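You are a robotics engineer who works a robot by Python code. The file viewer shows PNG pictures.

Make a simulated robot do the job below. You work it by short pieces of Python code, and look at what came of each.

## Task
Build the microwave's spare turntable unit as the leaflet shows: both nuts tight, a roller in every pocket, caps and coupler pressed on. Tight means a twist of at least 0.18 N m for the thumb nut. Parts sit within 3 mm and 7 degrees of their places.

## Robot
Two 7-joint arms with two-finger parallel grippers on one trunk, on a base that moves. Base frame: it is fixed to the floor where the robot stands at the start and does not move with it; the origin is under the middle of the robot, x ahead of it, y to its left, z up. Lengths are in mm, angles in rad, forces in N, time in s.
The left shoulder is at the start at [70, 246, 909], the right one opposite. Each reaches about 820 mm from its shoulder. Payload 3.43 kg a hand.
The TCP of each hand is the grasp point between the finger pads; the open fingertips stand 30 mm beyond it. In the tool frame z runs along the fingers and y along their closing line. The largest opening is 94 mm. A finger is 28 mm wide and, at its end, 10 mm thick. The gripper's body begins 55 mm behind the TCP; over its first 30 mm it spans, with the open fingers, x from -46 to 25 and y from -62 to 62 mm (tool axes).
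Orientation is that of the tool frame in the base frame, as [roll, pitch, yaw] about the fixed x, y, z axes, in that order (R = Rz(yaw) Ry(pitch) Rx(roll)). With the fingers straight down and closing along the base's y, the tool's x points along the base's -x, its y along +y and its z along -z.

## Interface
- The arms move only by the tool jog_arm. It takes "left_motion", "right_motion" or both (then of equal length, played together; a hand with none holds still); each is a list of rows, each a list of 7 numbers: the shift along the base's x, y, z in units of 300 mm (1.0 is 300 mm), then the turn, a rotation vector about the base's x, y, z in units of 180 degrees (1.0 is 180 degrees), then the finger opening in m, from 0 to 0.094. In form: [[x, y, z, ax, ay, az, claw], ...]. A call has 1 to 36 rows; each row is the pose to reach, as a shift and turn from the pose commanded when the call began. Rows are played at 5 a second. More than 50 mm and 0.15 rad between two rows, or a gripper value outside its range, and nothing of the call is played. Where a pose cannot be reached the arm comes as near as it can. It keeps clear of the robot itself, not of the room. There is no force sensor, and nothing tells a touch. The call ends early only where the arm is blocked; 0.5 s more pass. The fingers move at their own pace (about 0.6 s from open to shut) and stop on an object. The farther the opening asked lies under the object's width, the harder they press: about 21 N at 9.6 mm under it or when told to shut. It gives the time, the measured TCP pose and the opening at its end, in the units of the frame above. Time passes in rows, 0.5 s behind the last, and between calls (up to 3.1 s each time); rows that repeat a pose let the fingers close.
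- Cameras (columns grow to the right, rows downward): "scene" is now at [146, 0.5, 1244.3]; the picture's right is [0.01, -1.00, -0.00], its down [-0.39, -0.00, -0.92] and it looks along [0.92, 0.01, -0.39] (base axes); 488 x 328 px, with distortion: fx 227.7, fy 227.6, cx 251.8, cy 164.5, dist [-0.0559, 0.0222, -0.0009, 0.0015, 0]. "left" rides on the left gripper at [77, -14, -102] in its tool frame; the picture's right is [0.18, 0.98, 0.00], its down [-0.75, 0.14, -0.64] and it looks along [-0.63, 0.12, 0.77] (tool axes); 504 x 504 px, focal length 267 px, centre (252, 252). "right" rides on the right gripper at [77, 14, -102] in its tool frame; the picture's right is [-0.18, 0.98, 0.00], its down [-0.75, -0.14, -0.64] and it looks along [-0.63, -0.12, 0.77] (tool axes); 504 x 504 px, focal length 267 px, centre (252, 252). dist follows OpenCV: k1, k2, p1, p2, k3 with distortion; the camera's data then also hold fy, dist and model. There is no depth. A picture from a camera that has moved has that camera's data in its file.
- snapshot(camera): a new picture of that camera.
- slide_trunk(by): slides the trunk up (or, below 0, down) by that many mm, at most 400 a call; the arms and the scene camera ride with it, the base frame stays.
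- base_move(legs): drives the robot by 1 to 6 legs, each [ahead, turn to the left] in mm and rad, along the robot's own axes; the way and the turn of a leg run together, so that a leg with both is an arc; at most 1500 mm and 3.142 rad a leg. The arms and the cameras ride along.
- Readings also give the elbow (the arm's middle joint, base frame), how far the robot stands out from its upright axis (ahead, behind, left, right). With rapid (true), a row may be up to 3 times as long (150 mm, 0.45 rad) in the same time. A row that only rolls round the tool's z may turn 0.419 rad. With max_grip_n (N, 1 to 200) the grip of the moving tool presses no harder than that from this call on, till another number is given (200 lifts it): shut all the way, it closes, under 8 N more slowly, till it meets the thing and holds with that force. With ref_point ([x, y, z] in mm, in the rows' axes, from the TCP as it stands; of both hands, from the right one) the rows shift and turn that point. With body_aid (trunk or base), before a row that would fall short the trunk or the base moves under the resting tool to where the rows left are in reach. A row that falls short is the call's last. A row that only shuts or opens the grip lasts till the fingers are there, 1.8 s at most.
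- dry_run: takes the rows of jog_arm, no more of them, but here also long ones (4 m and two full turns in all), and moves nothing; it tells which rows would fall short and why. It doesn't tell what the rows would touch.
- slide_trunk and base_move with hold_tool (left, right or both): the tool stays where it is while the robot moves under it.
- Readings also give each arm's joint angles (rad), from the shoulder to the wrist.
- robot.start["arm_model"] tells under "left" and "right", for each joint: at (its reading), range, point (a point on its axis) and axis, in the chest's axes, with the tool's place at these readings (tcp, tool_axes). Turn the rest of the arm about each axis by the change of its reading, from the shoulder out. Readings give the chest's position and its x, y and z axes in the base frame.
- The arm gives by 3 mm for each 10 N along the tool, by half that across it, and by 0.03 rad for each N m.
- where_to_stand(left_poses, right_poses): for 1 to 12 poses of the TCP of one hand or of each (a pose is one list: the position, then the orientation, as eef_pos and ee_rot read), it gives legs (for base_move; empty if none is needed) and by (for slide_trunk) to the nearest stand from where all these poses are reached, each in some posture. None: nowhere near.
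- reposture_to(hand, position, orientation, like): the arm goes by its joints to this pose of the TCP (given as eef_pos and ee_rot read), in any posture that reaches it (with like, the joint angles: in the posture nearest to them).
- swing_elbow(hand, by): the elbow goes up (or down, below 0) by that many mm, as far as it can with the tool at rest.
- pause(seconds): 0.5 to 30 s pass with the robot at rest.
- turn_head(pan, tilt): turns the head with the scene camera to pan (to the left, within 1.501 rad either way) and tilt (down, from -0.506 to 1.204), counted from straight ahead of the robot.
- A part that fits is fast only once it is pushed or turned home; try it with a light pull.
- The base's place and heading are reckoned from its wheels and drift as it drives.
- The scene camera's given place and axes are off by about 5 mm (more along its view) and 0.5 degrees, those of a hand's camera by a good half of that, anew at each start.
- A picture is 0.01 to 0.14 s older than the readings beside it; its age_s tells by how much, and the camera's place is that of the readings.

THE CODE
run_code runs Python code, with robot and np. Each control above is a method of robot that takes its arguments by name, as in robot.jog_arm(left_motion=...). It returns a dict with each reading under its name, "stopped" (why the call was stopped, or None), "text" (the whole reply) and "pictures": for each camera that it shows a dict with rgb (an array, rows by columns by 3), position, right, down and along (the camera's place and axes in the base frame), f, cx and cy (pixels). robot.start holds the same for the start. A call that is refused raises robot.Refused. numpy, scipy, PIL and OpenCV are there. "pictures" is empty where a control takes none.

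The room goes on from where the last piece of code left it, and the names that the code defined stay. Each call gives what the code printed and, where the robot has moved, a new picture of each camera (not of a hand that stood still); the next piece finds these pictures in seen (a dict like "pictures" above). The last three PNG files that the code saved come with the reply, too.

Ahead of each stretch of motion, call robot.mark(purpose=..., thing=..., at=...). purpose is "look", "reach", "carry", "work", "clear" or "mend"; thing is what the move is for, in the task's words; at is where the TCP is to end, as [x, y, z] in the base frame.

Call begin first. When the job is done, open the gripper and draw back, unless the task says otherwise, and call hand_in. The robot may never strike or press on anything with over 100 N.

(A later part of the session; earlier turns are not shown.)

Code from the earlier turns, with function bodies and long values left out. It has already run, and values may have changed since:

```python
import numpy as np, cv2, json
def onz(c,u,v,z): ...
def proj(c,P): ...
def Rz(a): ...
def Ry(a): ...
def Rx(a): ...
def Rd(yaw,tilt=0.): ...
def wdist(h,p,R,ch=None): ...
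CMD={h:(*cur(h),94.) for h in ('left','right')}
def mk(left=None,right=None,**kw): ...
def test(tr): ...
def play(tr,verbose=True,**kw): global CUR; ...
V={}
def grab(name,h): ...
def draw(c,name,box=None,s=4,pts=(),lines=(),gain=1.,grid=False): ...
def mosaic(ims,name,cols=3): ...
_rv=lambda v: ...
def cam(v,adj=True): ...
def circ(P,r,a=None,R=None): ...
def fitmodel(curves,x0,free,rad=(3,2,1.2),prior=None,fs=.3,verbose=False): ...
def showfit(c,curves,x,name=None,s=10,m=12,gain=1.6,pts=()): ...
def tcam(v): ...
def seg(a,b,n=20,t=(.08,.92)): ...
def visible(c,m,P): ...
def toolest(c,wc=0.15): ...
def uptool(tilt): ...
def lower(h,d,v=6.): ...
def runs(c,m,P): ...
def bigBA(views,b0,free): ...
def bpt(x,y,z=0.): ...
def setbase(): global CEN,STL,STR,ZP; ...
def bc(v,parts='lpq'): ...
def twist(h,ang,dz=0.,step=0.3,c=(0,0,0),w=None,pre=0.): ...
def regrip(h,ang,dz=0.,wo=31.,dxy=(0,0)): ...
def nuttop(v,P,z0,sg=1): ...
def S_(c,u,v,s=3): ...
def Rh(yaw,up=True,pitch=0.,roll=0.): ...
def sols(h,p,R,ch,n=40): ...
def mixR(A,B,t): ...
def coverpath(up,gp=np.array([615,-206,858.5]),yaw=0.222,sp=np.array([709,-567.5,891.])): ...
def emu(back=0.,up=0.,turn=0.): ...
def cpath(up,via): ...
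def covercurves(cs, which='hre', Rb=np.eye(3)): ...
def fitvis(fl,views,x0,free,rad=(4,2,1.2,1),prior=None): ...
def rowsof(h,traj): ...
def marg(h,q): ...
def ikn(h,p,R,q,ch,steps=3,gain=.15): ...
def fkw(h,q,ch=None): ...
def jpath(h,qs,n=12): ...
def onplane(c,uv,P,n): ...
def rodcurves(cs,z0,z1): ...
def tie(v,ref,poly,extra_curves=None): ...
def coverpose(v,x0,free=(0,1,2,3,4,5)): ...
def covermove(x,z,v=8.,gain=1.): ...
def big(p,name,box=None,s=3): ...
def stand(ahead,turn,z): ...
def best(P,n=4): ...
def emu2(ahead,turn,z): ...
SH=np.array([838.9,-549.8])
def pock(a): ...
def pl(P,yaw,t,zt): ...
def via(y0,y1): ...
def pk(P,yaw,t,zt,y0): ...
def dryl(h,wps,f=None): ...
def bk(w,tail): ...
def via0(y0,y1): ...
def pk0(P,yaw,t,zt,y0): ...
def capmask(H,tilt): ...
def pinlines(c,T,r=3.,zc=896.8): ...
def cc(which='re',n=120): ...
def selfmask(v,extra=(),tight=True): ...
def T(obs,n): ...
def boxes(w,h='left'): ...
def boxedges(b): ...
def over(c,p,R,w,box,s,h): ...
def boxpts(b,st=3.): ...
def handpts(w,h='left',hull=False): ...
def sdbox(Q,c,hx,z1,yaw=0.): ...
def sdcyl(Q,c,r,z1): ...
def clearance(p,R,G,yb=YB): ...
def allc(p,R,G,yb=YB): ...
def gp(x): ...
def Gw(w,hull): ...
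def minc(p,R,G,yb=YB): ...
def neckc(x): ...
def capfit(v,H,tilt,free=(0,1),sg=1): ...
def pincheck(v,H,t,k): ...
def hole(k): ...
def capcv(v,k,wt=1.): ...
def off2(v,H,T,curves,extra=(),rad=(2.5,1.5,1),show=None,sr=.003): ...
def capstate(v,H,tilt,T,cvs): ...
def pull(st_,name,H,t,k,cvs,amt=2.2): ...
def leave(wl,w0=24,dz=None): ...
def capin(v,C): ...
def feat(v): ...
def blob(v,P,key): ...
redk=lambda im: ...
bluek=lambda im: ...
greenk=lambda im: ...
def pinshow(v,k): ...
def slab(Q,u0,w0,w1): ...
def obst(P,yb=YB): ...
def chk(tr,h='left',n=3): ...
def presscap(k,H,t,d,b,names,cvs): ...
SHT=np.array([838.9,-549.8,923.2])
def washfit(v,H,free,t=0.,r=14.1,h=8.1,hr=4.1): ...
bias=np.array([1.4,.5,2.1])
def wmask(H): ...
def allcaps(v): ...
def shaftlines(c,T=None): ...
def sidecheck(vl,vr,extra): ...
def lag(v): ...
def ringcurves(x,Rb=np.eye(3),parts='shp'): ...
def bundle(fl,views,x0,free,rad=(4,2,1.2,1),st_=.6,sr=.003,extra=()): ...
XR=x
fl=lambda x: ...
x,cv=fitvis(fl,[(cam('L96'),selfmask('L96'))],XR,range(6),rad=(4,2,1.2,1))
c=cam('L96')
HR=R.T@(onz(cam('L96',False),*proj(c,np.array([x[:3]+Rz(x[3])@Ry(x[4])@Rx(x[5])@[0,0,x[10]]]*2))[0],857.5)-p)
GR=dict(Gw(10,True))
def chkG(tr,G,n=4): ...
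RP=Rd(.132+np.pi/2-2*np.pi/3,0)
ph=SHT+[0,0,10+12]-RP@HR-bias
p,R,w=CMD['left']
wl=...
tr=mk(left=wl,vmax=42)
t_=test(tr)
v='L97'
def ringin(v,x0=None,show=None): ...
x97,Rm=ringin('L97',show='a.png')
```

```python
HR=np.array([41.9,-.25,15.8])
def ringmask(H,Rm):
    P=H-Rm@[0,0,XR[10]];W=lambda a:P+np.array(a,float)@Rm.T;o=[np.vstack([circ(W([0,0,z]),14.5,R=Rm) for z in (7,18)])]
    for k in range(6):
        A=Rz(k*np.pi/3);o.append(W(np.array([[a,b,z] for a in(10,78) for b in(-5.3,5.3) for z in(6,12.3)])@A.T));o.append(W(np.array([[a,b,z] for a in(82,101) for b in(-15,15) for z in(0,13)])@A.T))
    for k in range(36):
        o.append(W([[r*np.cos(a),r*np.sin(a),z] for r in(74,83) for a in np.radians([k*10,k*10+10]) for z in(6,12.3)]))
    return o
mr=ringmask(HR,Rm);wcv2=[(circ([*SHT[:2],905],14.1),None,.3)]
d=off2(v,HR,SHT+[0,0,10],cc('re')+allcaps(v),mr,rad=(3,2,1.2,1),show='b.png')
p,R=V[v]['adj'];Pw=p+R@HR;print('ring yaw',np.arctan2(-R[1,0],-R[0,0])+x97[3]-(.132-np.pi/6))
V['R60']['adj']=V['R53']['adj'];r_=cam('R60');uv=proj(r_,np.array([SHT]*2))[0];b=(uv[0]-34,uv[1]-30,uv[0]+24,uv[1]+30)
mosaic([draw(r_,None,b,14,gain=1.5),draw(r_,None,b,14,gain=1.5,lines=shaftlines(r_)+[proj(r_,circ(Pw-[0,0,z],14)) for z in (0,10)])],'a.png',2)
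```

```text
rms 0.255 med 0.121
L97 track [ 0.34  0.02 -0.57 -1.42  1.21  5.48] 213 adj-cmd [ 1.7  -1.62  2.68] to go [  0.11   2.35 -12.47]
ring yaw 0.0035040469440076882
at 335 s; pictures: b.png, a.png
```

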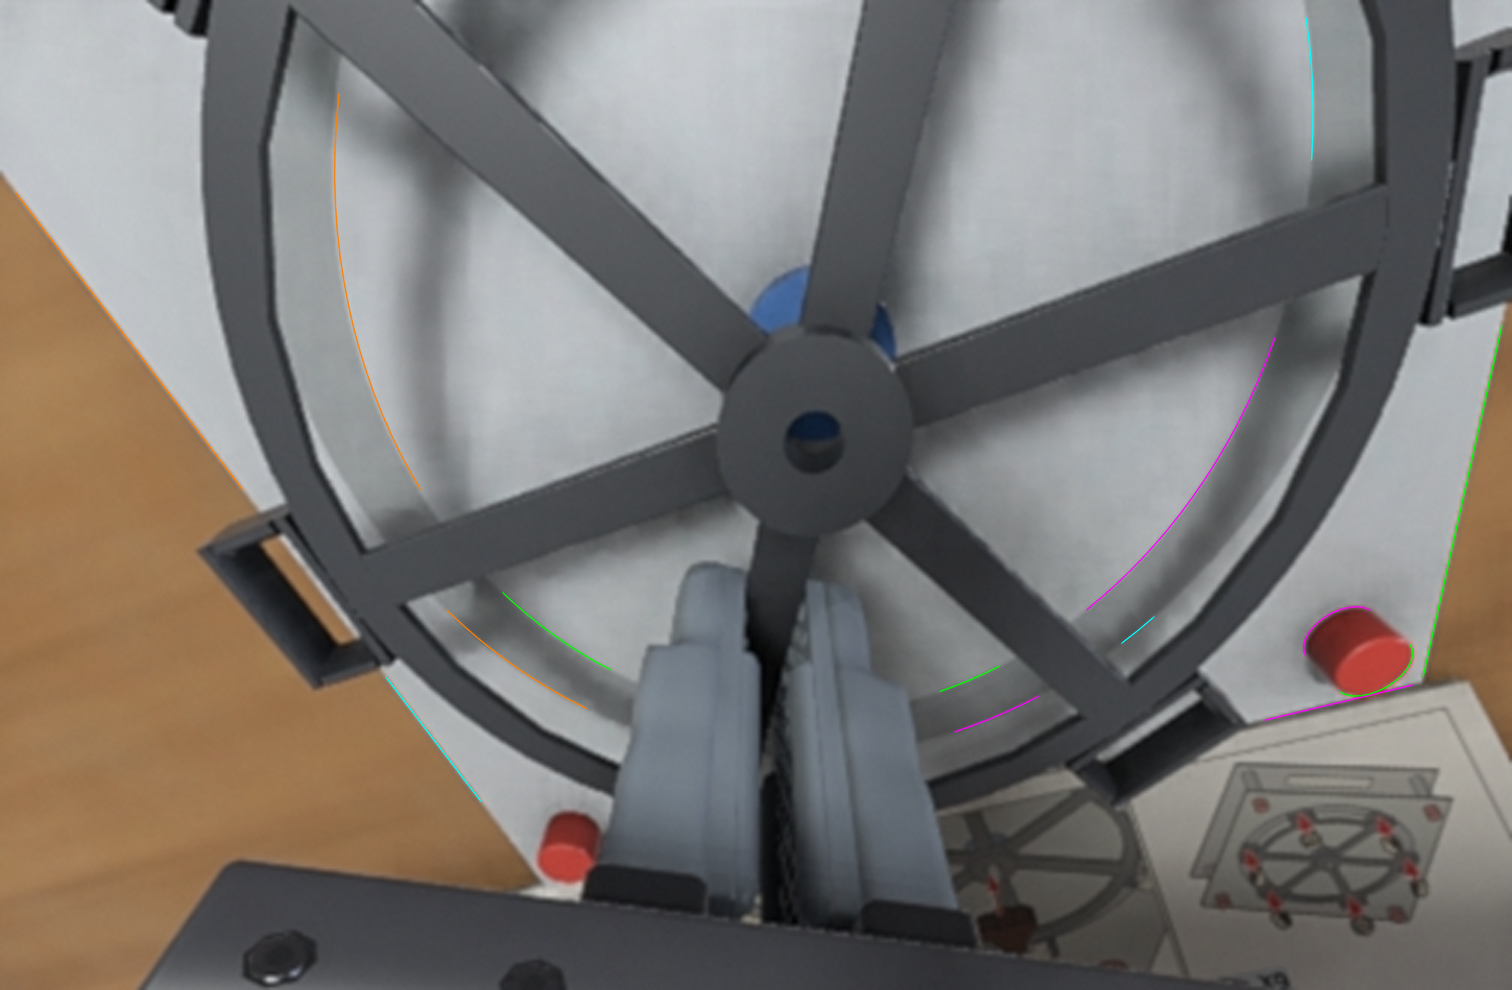

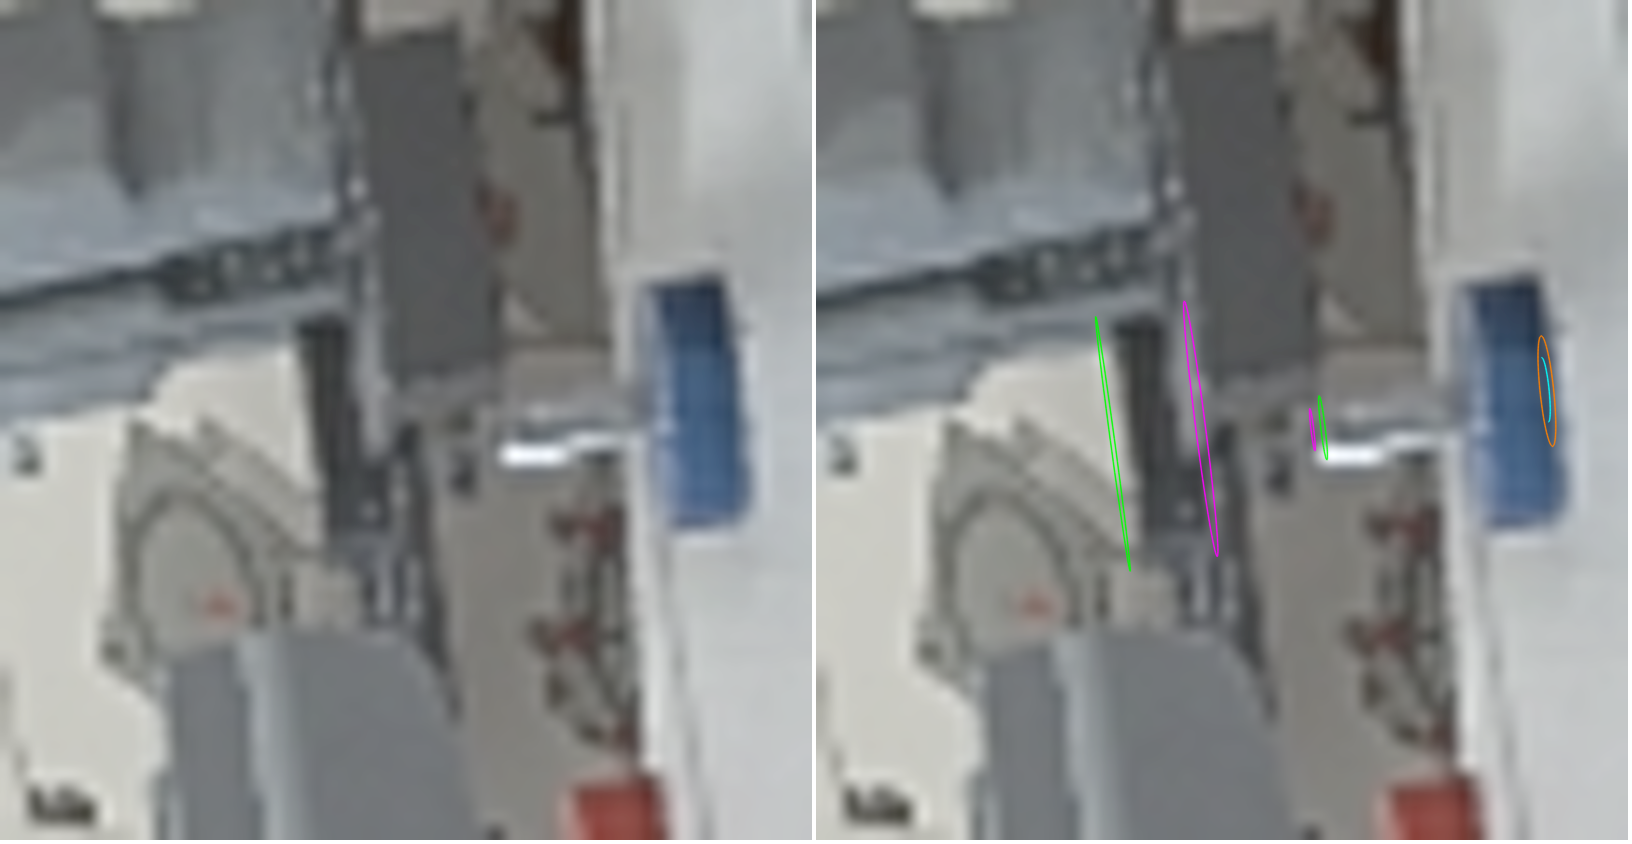

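```python
HR=np.array([41.5,-.15,17.1]);mr=ringmask(HR,Rm)
d=off2(v,HR,SHT+[0,0,11],cc('re')+allcaps(v),mr,rad=(3,2,1.2,1))
play(lower('left',np.array([d[0]*.6,d[1]*.55,-7.]),v=6));grab('L98','left');v='L98'
d=off2(v,HR,SHT+[0,0,11],cc('re')+allcaps(v),mr,rad=(3,2,1.2,1));c=cam(v);tc=tcam(v);b=(250,122,292,168)
mosaic([draw(c,None,b,18,gain=1.8),draw(c,None,b,18,gain=1.8,lines=shaftlines(c)[:2]+[proj(tc,circ(HR+[0,0,z],4.2)) for z in (0,11)])],'a.png',2)
```

```text
L97 track [ 0.34  0.03 -0.57 -1.45  1.19  5.49] 209 adj-cmd [ 1.7  -1.61  2.68] to go [ -0.3    2.4  -10.17]
left pos [ 877.8 -565.4  953.1] err [ 1.9 -0.7  1.3] rot err [0.    0.002 0.004] w 9.2 q [1.054, 0.229, 1.965, 1.302, -1.436, -2.049, 2.028] elbow [905.7, -232.1, 1128.2] chest z 1259.9 t 336.1
L98 track [ 0.32 -0.38  1.21 -0.8  -0.54  4.73] 196 adj-cmd [ 2.02 -1.21  2.63] to go [-0.4   0.68 -3.19]
at 336 s; pictures: scene, left, a.png
```

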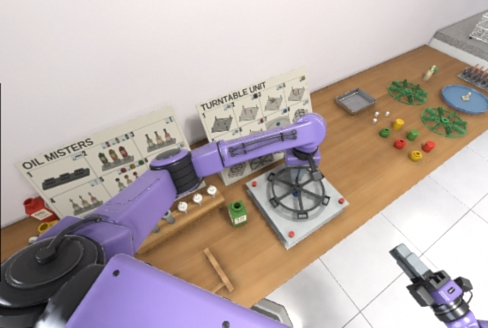

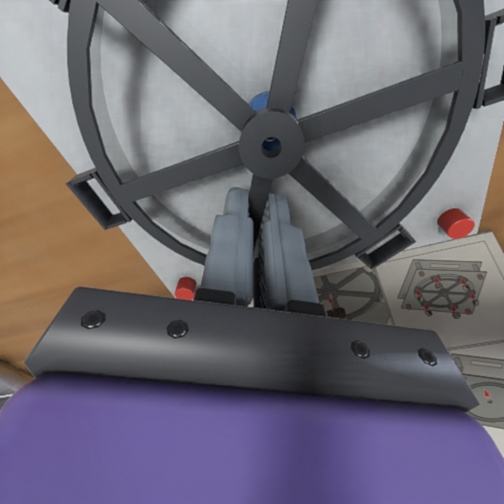

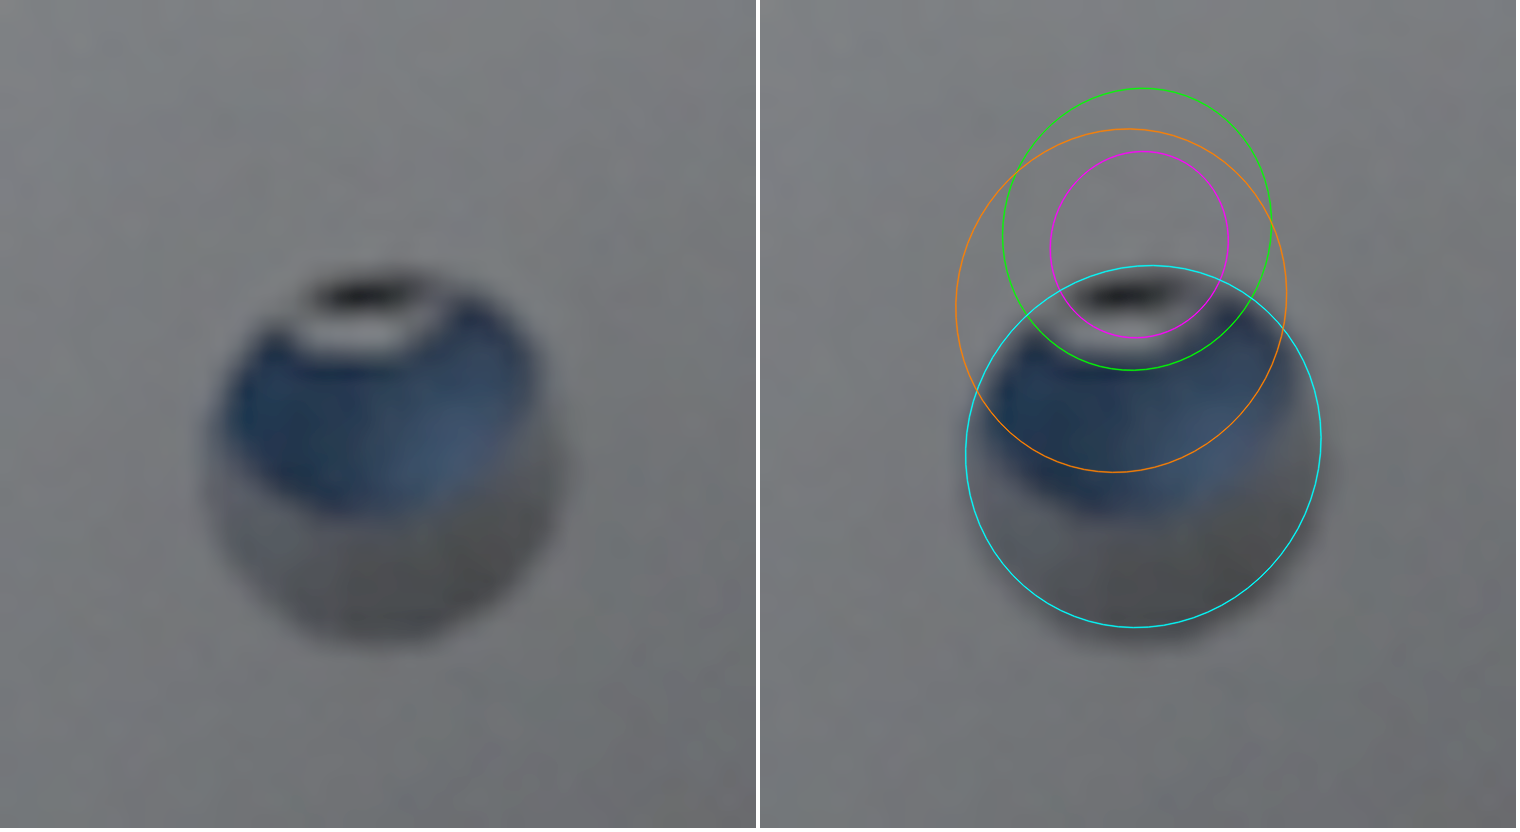

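```python
HR=np.array([41.25,-.15,17.1]);d=off2(v,HR,[*SHT[:2],914.],cc('re')+allcaps(v),mr,rad=(3,2,1.2,1))
p,R,w=CMD['left'];dd=np.array([d[0],d[1],0])*.8
play(mk(left=[(p+dd+[0,0,-2.5],R,0,2.5),(p+dd+[0,0,-10],R,0,3.8)],blend=0,ease=False));grab('L99','left');v='L99'
d=off2(v,HR,[*SHT[:2],914.],cc('re')+allcaps(v),mr,rad=(3,2,1.2,1));s_=(V[v]['adj'][0]-V[v]['cmd'][0])[2];x_,_=ringin(v,x97)
if s_<3.8 and abs(x_[4])<.025:
    p,R,w=CMD['left'];play(mk(left=[(p+[0,0,d[2]+4],R,0,5),(p+[0,0,d[2]],R,0,2)],blend=0,ease=False));grab('L100','left');grab('R61','right');v='L100'
    d=off2(v,HR,[*SHT[:2],914.],cc('e')+allcaps(v),mr,rad=(3,2,1.2,1));x_,_=ringin(v,x97)
    draw(V['R61'],'b.png',(270,60,350,280),6,gain=1.3)
draw(V[v],'a.png',(200,90,340,230),6,gain=1.5)
```

```text
L98 track [ 0.32 -0.38  1.21 -0.8  -0.54  4.73] 196 adj-cmd [ 2.02 -1.21  2.63] to go [ -0.64   0.77 -23.39]
left pos [ 877.4 -565.3  944.5] err [ 2.  -1.3  2.7] rot err [-0.002  0.003  0.004] w 9.2 q [1.044, 0.232, 1.955, 1.297, -1.457, -2.019, 2.011] elbow [905.3, -232.4, 1123.5] chest z 1259.9 t 337.3
L99 track [ 0.7   0.27 -0.41 -0.43 -7.21 11.13] 170 adj-cmd [ 2.48 -0.98  2.28] to go [ -0.6    0.18 -12.78]
rms 0.443 med 0.169
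hub top in tool [42.59 -0.51 13.81] yaw pitch roll [-0.006  0.001 -0.01 ]
left pos [ 875.1 -562.8  931.3] err [-0.3  1.2  2.3] rot err [-0.002  0.003  0.004] w 9.2 q [1.03, 0.229, 1.941, 1.281, -1.485, -1.979, 1.984] elbow [904.1, -229.8, 1122.3] chest z 1259.9 t 338.6
L100 track [ 1.68 -1.52  0.15 -0.35 -0.94  7.19] 134 adj-cmd [ 1.44 -0.61  2.2 ] to go [ 0.49 -0.31 -0.15]
rms 0.382 med 0.143
hub top in tool [42.5  -0.46 14.02] yaw pitch roll [-0.003 -0.003 -0.001]
at 339 s; pictures: scene, left, b.png, a.png
```

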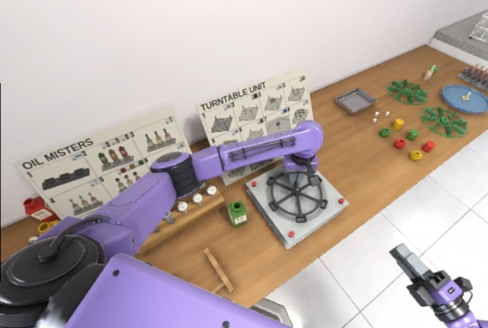

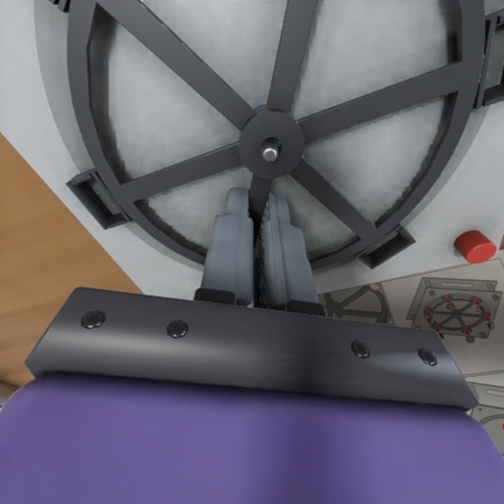

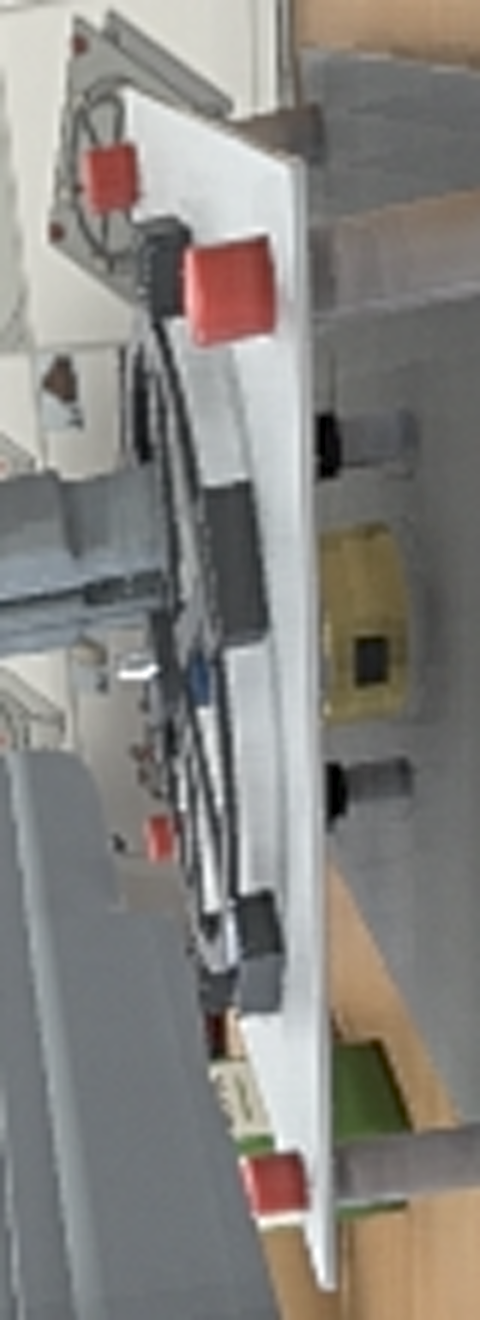

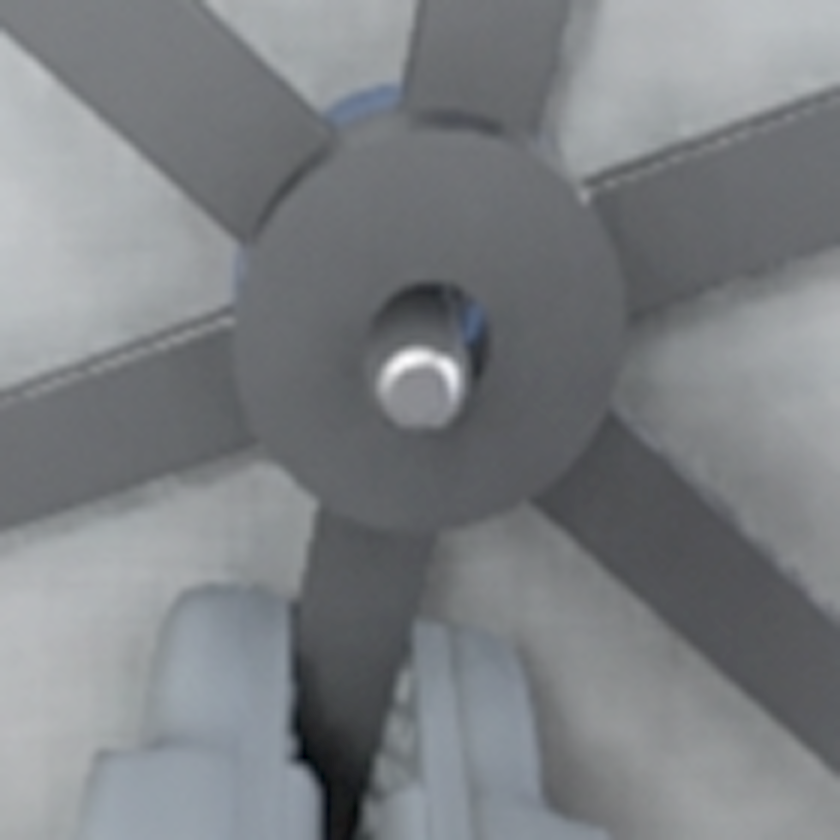

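```python
def rollcurves(c,C,ax,r,hw,low=None):
    """visible rims of a roller with centre C and axis ax"""
    ax=np.array(ax,float);e2=np.array([0,0,1.]) if low is None else -np.array(low,float);e1=np.cross(e2,ax);to=np.array(c['position'])-C;s=np.sign(to@ax);o=[]
    a0=np.arctan2(to@e2,to@e1);pt=lambda a,k:C+k*hw*ax+r*(np.outer(np.cos(a),e1)+np.outer(np.sin(a),e2))
    clip=lambda a:a[np.sin(a)>-.25]
    an=clip(a0+np.radians(np.linspace(-75,75,16)));o.append((pt(an,-s),1.));o.append((pt(an,s),.7))
    if abs(to@ax)/np.linalg.norm(to)>.3:
        for sg in (-1,1):
            a=clip(a0+sg*np.radians(np.linspace(100,150,6)))
            if len(a)>=3:o.append((pt(a,s),1.))
    for sg in (-1,1):
        a=a0+sg*(np.pi/2-r/np.linalg.norm(to-(to@ax)*ax))
        if np.sin(a)>-.3: o.append((seg(pt(np.array([a]),-1)[0],pt(np.array([a]),1)[0],6,(.15,.85)),1.))
    return o
def rowfit(views,x0,free):
    cs=[(cam(v),selfmask(v)) for v in views]
    def L(x,c,k): ax=np.array([np.cos(x[3]),np.sin(x[3]),0]);return rollcurves(c,np.array(x[:3])+k*x[4]*ax,ax,x[5],x[6])
    sel=[]
    for c,m_ in cs:
        for k in range(6):
            l=L(x0,c,k)
            if all(visible(c,m_,P).all() for P,_ in l) and np.linalg.norm(l[0][0][0]-c['position'])<330: sel.append((c,k,[len(P) for P,_ in l]))
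    def cv(x):
        o=[]
        for c,k,n in sel:
            ax0=np.array([np.cos(x0[3]),np.sin(x0[3]),0]);C0=np.array(x0[:3])+k*x0[4]*ax0;ax=np.array([np.cos(x[3]),np.sin(x[3]),0]);C=np.array(x[:3])+k*x[4]*ax
            for P,wt in L(x0,c,k):
                q=P-C0;a_=q@ax0;rad_=q-np.outer(a_,ax0);o.append((c,C+np.outer(a_*x[6]/x0[6],ax)+rad_@Rz(x[3]-x0[3]).T*x[5]/x0[5],None,wt))
        return o
    x,_=fitmodel(cv,x0,free,rad=(3,2,1.2,1),verbose=True);return x,cv,sel
XO=np.array([871.,259.5,854.8,.02,36,11.5,5.5])
for it in range(2): XO,cv,sel=rowfit(['L6','L24','L17','L55','L62','L66','L72','L81','L94'],XO,range(7));print(XO.round(3),len(sel))
ims=[]
for c,k,_ in sel[::3][:8]:
    ax=np.array([np.cos(XO[3]),np.sin(XO[3]),0]);ls=[proj(c,P) for P,_ in rollcurves(c,XO[:3]+k*XO[4]*ax,ax,XO[5],XO[6])];al=np.vstack(ls);b=(*(al.min(0)-6),*(al.max(0)+6));ims.append(draw(c,None,b,400/max(b[2]-b[0],b[3]-b[1]),lines=ls,gain=1.2))
mosaic(ims,'a.png',4)
```

```text
rms 0.395 med 0.161
[869.823 258.565 856.015   0.028  36.048  11.003   5.015] 25
rms 0.395 med 0.161
[869.822 258.563 856.015   0.028  36.048  11.003   5.015] 25
at 339 s; pictures: a.png
```

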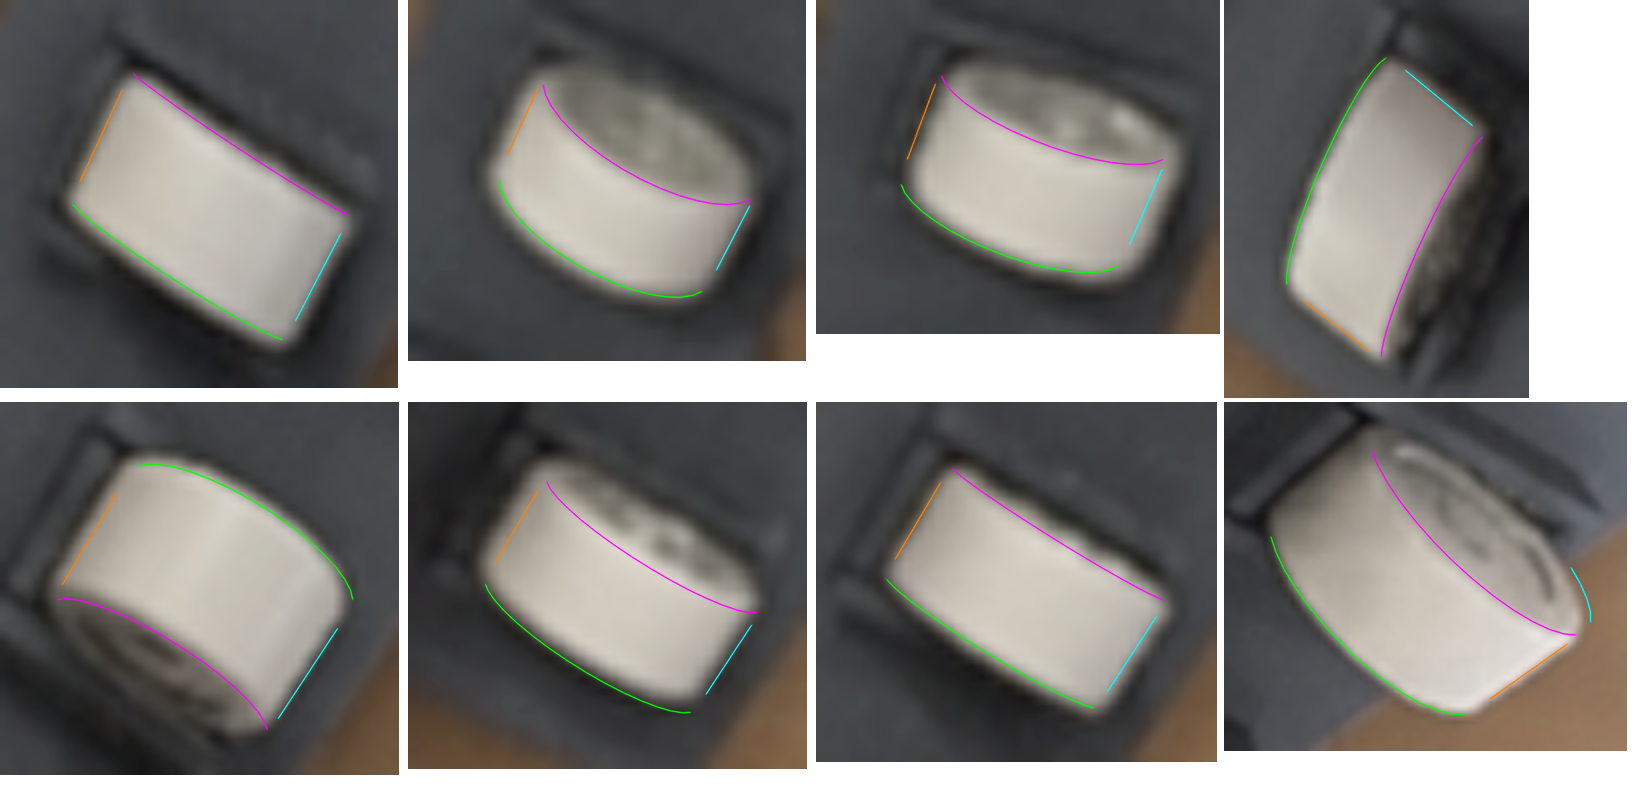

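```python
RAX=np.array([np.cos(.026),np.sin(.026),0]);ROL=[np.array([869.8,258.7,855.5])+k*36.03*RAX for k in range(6)]
YP=.026-np.pi/2;PY={0:.132,1:.132-2*np.pi/3,2:.132-np.pi/3,3:.132,4:.132-2*np.pi/3,5:.132-np.pi/3}
def RL(yaw,lean=0.): return Ry(lean)@Rd(yaw,0)
def outway(k,y0,yp=YP):
    P=ROL[k];f=lambda s:y0+(yp-y0)*s;pg=P+[0,0,4.5+30]-bias
    if k<3: mid=[((975,50,1015),RL(f(.85),.1),22),((max(P[0]+25,925),200,970),RL(yp,.06),22)]
    else: mid=[((985,60,1030),RL(f(.85),.08),22),((.5*P[0]+490,235,1005),RL(yp,.03),22)]
    return [((925,-330,1035),RL(f(.35),.05),22),((980,-130,1040),RL(f(.6),.1),22)]+mid+[(pg+[0,0,38],RL(yp),22),(pg+[0,0,10],RL(yp),22,25),(pg,RL(yp),22,9)]
def backway(k,a,yp=YP,T=None):
    P=ROL[k];y1=PY[a];f=lambda s:yp+(y1-yp)*s;pg=P+[0,0,4.5+30]-bias;T=np.r_[pock(a),908+34.5+12+9] if T is None else T
    if k<3: mid=[((max(P[0]+25,925),205,975),RL(f(.1),.06),0),((975,50,1020),RL(f(.3),.1),0)]
    else: mid=[((.5*P[0]+490,245,1015),RL(f(.1),.03),0),((985,60,1040),RL(f(.3),.08),0)]
    return [(pg+[0,0,22],RL(yp),0,20)]+mid+[((980,-130,1050),RL(f(.55),.1),0),((.6*925+.4*T[0],-335,1040),RL(f(.8),.04),0),(T+[4,25,35],RL(y1),0),(T,RL(y1),0,22)]
save=CMD['left']
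for k,a in ((0,3),(1,0),(2,2),(3,5),(4,1),(5,4)):
    wl=outway(k,-.39)+backway(k,a);print(k,a,dryl('left',[(save[0]+[0,0,45],save[1])]+[(x_[0],x_[1]) for x_ in wl])[:160])
    pre,tr=leave(lambda ps,R:[(ps+[0,0,40],R,22,25)]+outway(k,-.39),w0=18,dz=-1.5);print('   ',test({'left':pre['left']+tr['left']}),chk(tr,n=2))
```

```text
0 3 every row is in reach
    (27, 'every row is in reach') [((40.9, 'finger', 'pumps'), 16), ((41.4, 'finger', 'yel'), 18)]
1 0 every row is in reach
    (27, 'every row is in reach') [((37.5, 'finger', 'yel'), 19), ((38.2, 'finger', 'pumps'), 16)]
2 2 every row is in reach
    (27, 'every row is in reach') [((14.3, 'finger', 'yel'), 20), ((15.2, 'finger', 'yel'), 19)]
3 5 every row is in reach
    (27, 'every row is in reach') [((30.4, 'box', 'yel'), 25), ((32.7, 'box', 'yel'), 24)]
4 1 every row is in reach
    (28, 'every row is in reach') [((29.3, 'box', 'yel'), 26), ((30.0, 'box', 'yel'), 25)]
5 4 every row is in reach
    (28, 'every row is in reach') [((15.0, 'body', 'red'), 26), ((17.8, 'body', 'red'), 25)]
at 339 s; pictures: scene
```

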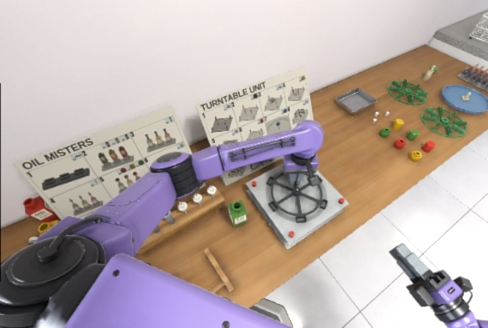

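```python
def rollfit(c,C,ax,free=(0,1),low=None,r=11.,hw=5.,mask=None):
    """x: along axis, across, up, yaw"""
    ax=np.array(ax,float);e2=np.array([0,0,1.]) if low is None else -np.array(low,float);e1=np.cross(e2,ax);L=rollcurves(c,C,ax,r,hw,low)
    if mask is not None: L=[(P[r_],w_) for P,w_ in L for r_ in runs(c,mask,P)]
    def f(x): A=_rv(e2*x[3]);return [(c,C+x[0]*ax+x[1]*e1+x[2]*e2+(P-C)@A.T,None,w_) for P,w_ in L]
    x,_=fitmodel(f,np.zeros(4),free,rad=(4,2,1.2,1));return C+x[0]*ax+x[1]*e1+x[2]*e2,x,f
k=0;pre,tr=leave(lambda ps,R:[(ps+[0,0,40],R,22,25)]+outway(k,-.39),w0=18,dz=-1.5)
p,R,w=CMD['left'];pre['left']=[(p+[0,0,-1.5],R,0)]+pre['left']
play({'left':pre['left'][:1]},verbose=False)
robot.mark(purpose='clear',thing='roller ring',at=[float(x) for x in tr['left'][2][0]]);play({'left':pre['left'][1:]},verbose=False)
robot.mark(purpose='reach',thing='roller',at=[float(x) for x in ROL[k]+[0,0,34.5]]);play(tr);grab('L101','left');grab('R62','right');grab('S17','scene')
c=cam('L101');C,x,f=rollfit(c,ROL[k],RAX);p,R=toolest(V['L101']);print(C,x,'in tool',R.T@(C-p));showfit(c,f,x,'a.png',6,45)
mosaic([draw(V['R62'],None,(270,60,350,280),4.5,gain=1.3),draw(V['S17'],None,(240,140,355,255),8.5)],'b.png',2)
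```

```text
left pos [869.6 259.6 891.3] err [1.2 1.4 3.4] rot err [0.004 0.002 0.002] w 22.0 q [0.873, 2.419, 0.935, 1.874, -0.906, -0.511, -1.707] elbow [726.1, 185.7, 1376.2] chest z 1259.9 t 345.2
[870.689 257.917 855.5  ] [ 0.869 -0.805  0.     0.   ] in tool [-1.671  1.115 35.554]
at 345 s; pictures: scene, left, a.png, b.png
```

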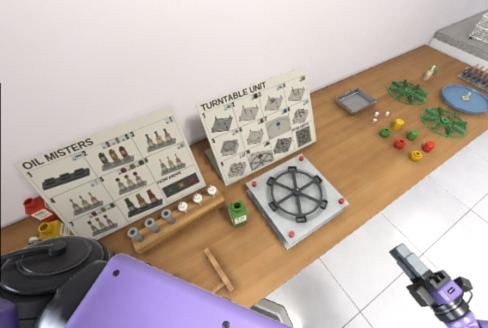

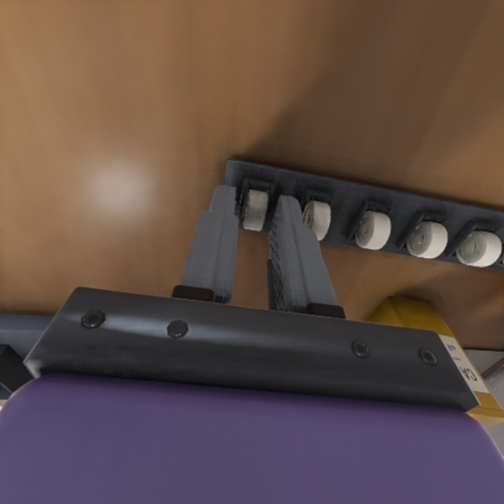

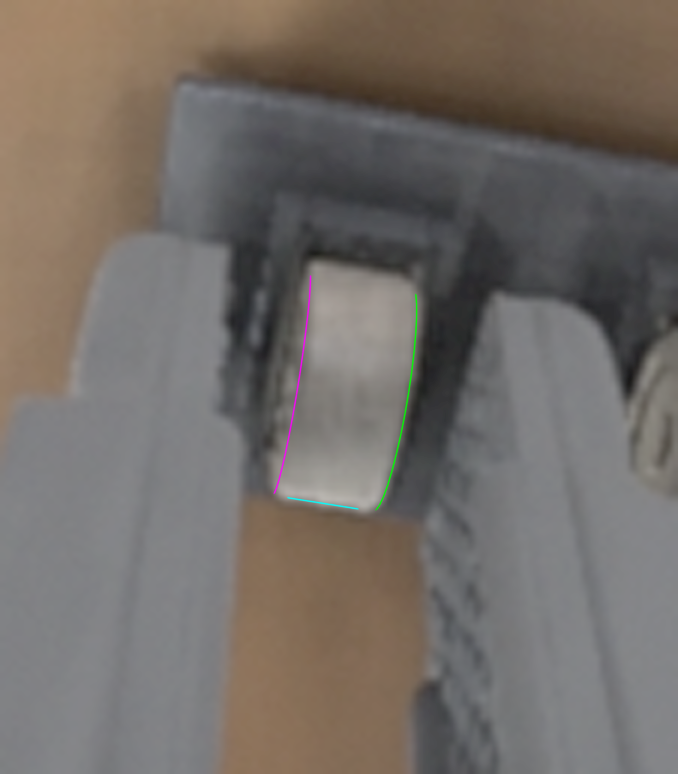

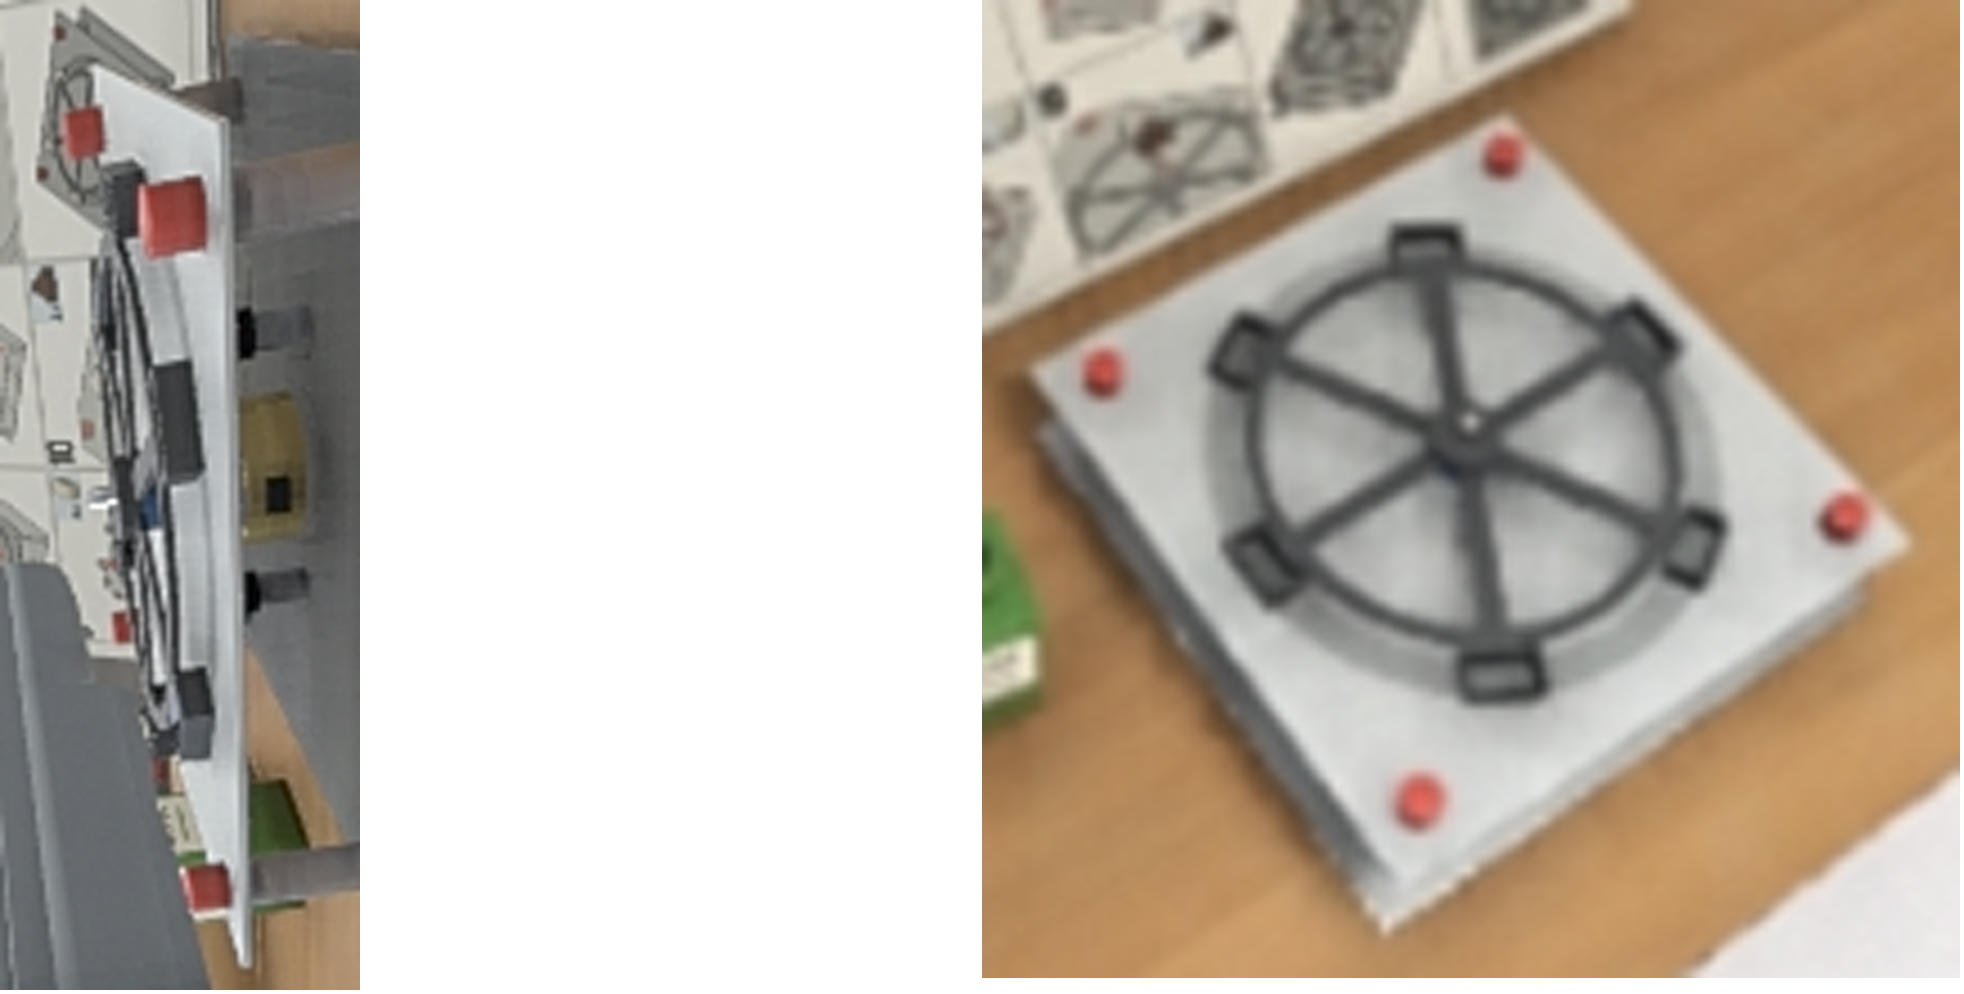

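```python
V['R62']['adj']=V['R53']['adj'];r_=cam('R62');ims=[]
def pframe(a,z,r0=84.,r1=100.,hl=14.3,yaw=0.,ctr=SH):
    an=.132+np.pi/2+a*np.pi/3+yaw;A=Rz(an);return np.r_[ctr,z]+np.array([[r0,-hl,0],[r1,-hl,0],[r1,hl,0],[r0,hl,0],[r0,-hl,0]])@A.T
for a in (2,1):
    ls=[proj(r_,pframe(a,z)) for z in (897,910)];al=np.vstack(ls);b=(*(al.min(0)-8),*(al.max(0)+8));ims+=[draw(r_,None,b,16,gain=1.6),draw(r_,None,b,16,gain=1.6,lines=ls)]
mosaic(ims,'a.png',4)
```

```text
at 345 s; pictures: a.png
```

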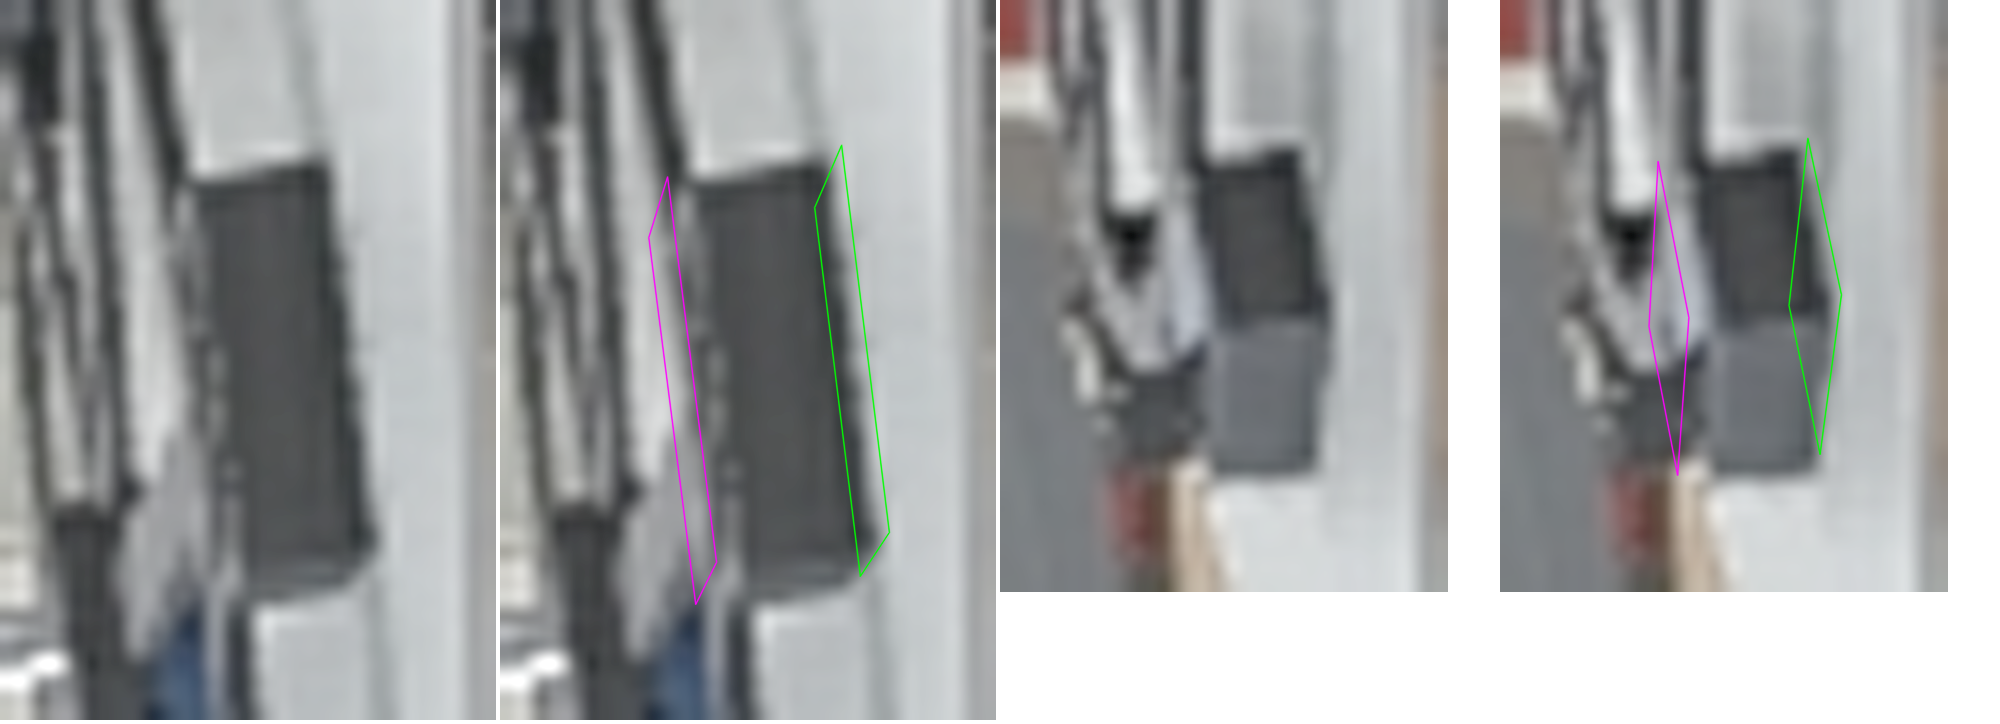

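```python
DEL=3.2
p,R,w=CMD['left'];pt,Rt=toolest(V['L101']);dd=C+[0,0,30+DEL]-pt;print(dd)
play({'left':[(p+dd,R,17),(p+dd,R,0)]});grab('L102','left')
def heldroll(v,z):
    tc=tcam(v);C0=np.array([0,0,z]);C_,x,f=rollfit(tc,C0,[0,1,0],low=[0,0,1.],mask=None);return C_,x,f
pt,Rt=toolest(V['L102']);zr=(Rt.T@(C-pt))[2];HO,x,f=heldroll('L102',zr);print(HO);showfit(f(x)[0][0],f,x,'a.png',10,20)
```

```text
[ 1.1   -1.508 -2.362]
left pos [869.4 258.1 889.9] err [-0.1  1.4  4.4] rot err [0.006 0.004 0.002] w 8.7 q [0.869, 2.41, 0.937, 1.874, -0.909, -0.506, -1.698] elbow [730.0, 189.2, 1376.2] chest z 1259.8 t 345.9
[ 3.344  0.225 34.342]
at 346 s; pictures: scene, left, a.png
```

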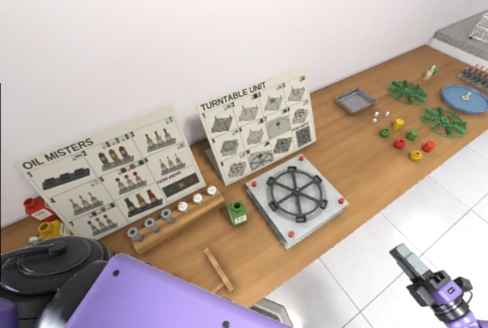

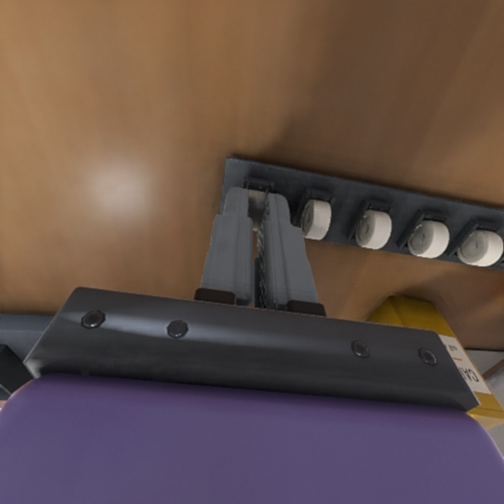

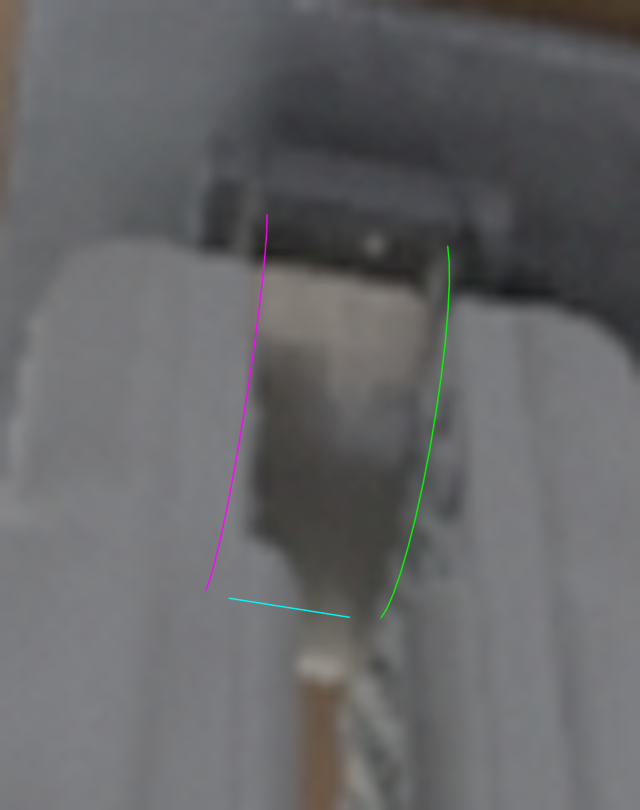

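```python
def heldroll(v,z,x0=0.):
    tc=tcam(v);cp=np.array(tc['position'])
    def f(x):
        C_=np.array([x[0],0,z]);to=(cp-C_)[[0,2]];D=np.linalg.norm(to);a0=np.arctan2(to[1],to[0]);o=[]
        for sg,(ya,yb) in ((1,(-2.5,3.)),(-1,(.8,2.8))):
            a=a0+sg*np.arccos(11/D);q=C_+11*np.array([np.cos(a),0,np.sin(a)]);o.append((tc,seg(q+[0,ya,0],q+[0,yb,0],6,(0,1)),None,1.))
        return o
    x,_=fitmodel(f,[x0],[0],rad=(5,2,1.2));return np.array([x[0],0,z]),x,f
HO,x,f=heldroll('L102',zr);print(HO);i1=showfit(f(x)[0][0],f,x,None,10,20)
def rollmask(H): return np.array([[H[0]+11.5*np.cos(a),y,H[2]+11.5*np.sin(a)] for a in np.linspace(0,6.28,16) for y in(-5.5,5.5)])
a=3;RP=RL(PY[a]);T=np.r_[pock(a),908+11+8]-RP@HO-bias
tr=mk(left=backway(k,a,T=T));t_=test(tr);print(t_,chk(tr));assert 'every' in t_[1]
robot.mark(purpose='carry',thing='roller',at=[float(x_) for x_ in T-[0,0,19]]);play(tr);grab('L103','left');grab('R63','right')
HO,x,f=heldroll('L103',zr,HO[0]);print(HO);mosaic([i1,showfit(f(x)[0][0],f,x,None,10,20)],'a.png',2)
c=cam('L103');draw(c,'b.png',(150,100,360,270),8,gain=1.5,lines=[proj(c,pframe(a,908))])
```

```text
[-0.582  0.    34.342]
(27, 'every row is in reach') [((47.9, 'finger', 'pumps'), 8), ((51.7, 'finger', 'yel'), 5), ((52.6, 'finger', 'pumps'), 9)]
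left pos [ 849.6 -642.7  962.1] err [ 0.6 -1.1  2.9] rot err [0.002 0.001 0.002] w 8.6 q [1.196, -0.093, 1.915, 0.834, -1.473, -1.929, 2.402] elbow [847.7, -307.3, 1167.7] chest z 1258.6 t 352.0
[-0.453  0.    34.342]
at 352 s; pictures: scene, left, a.png, b.png
```

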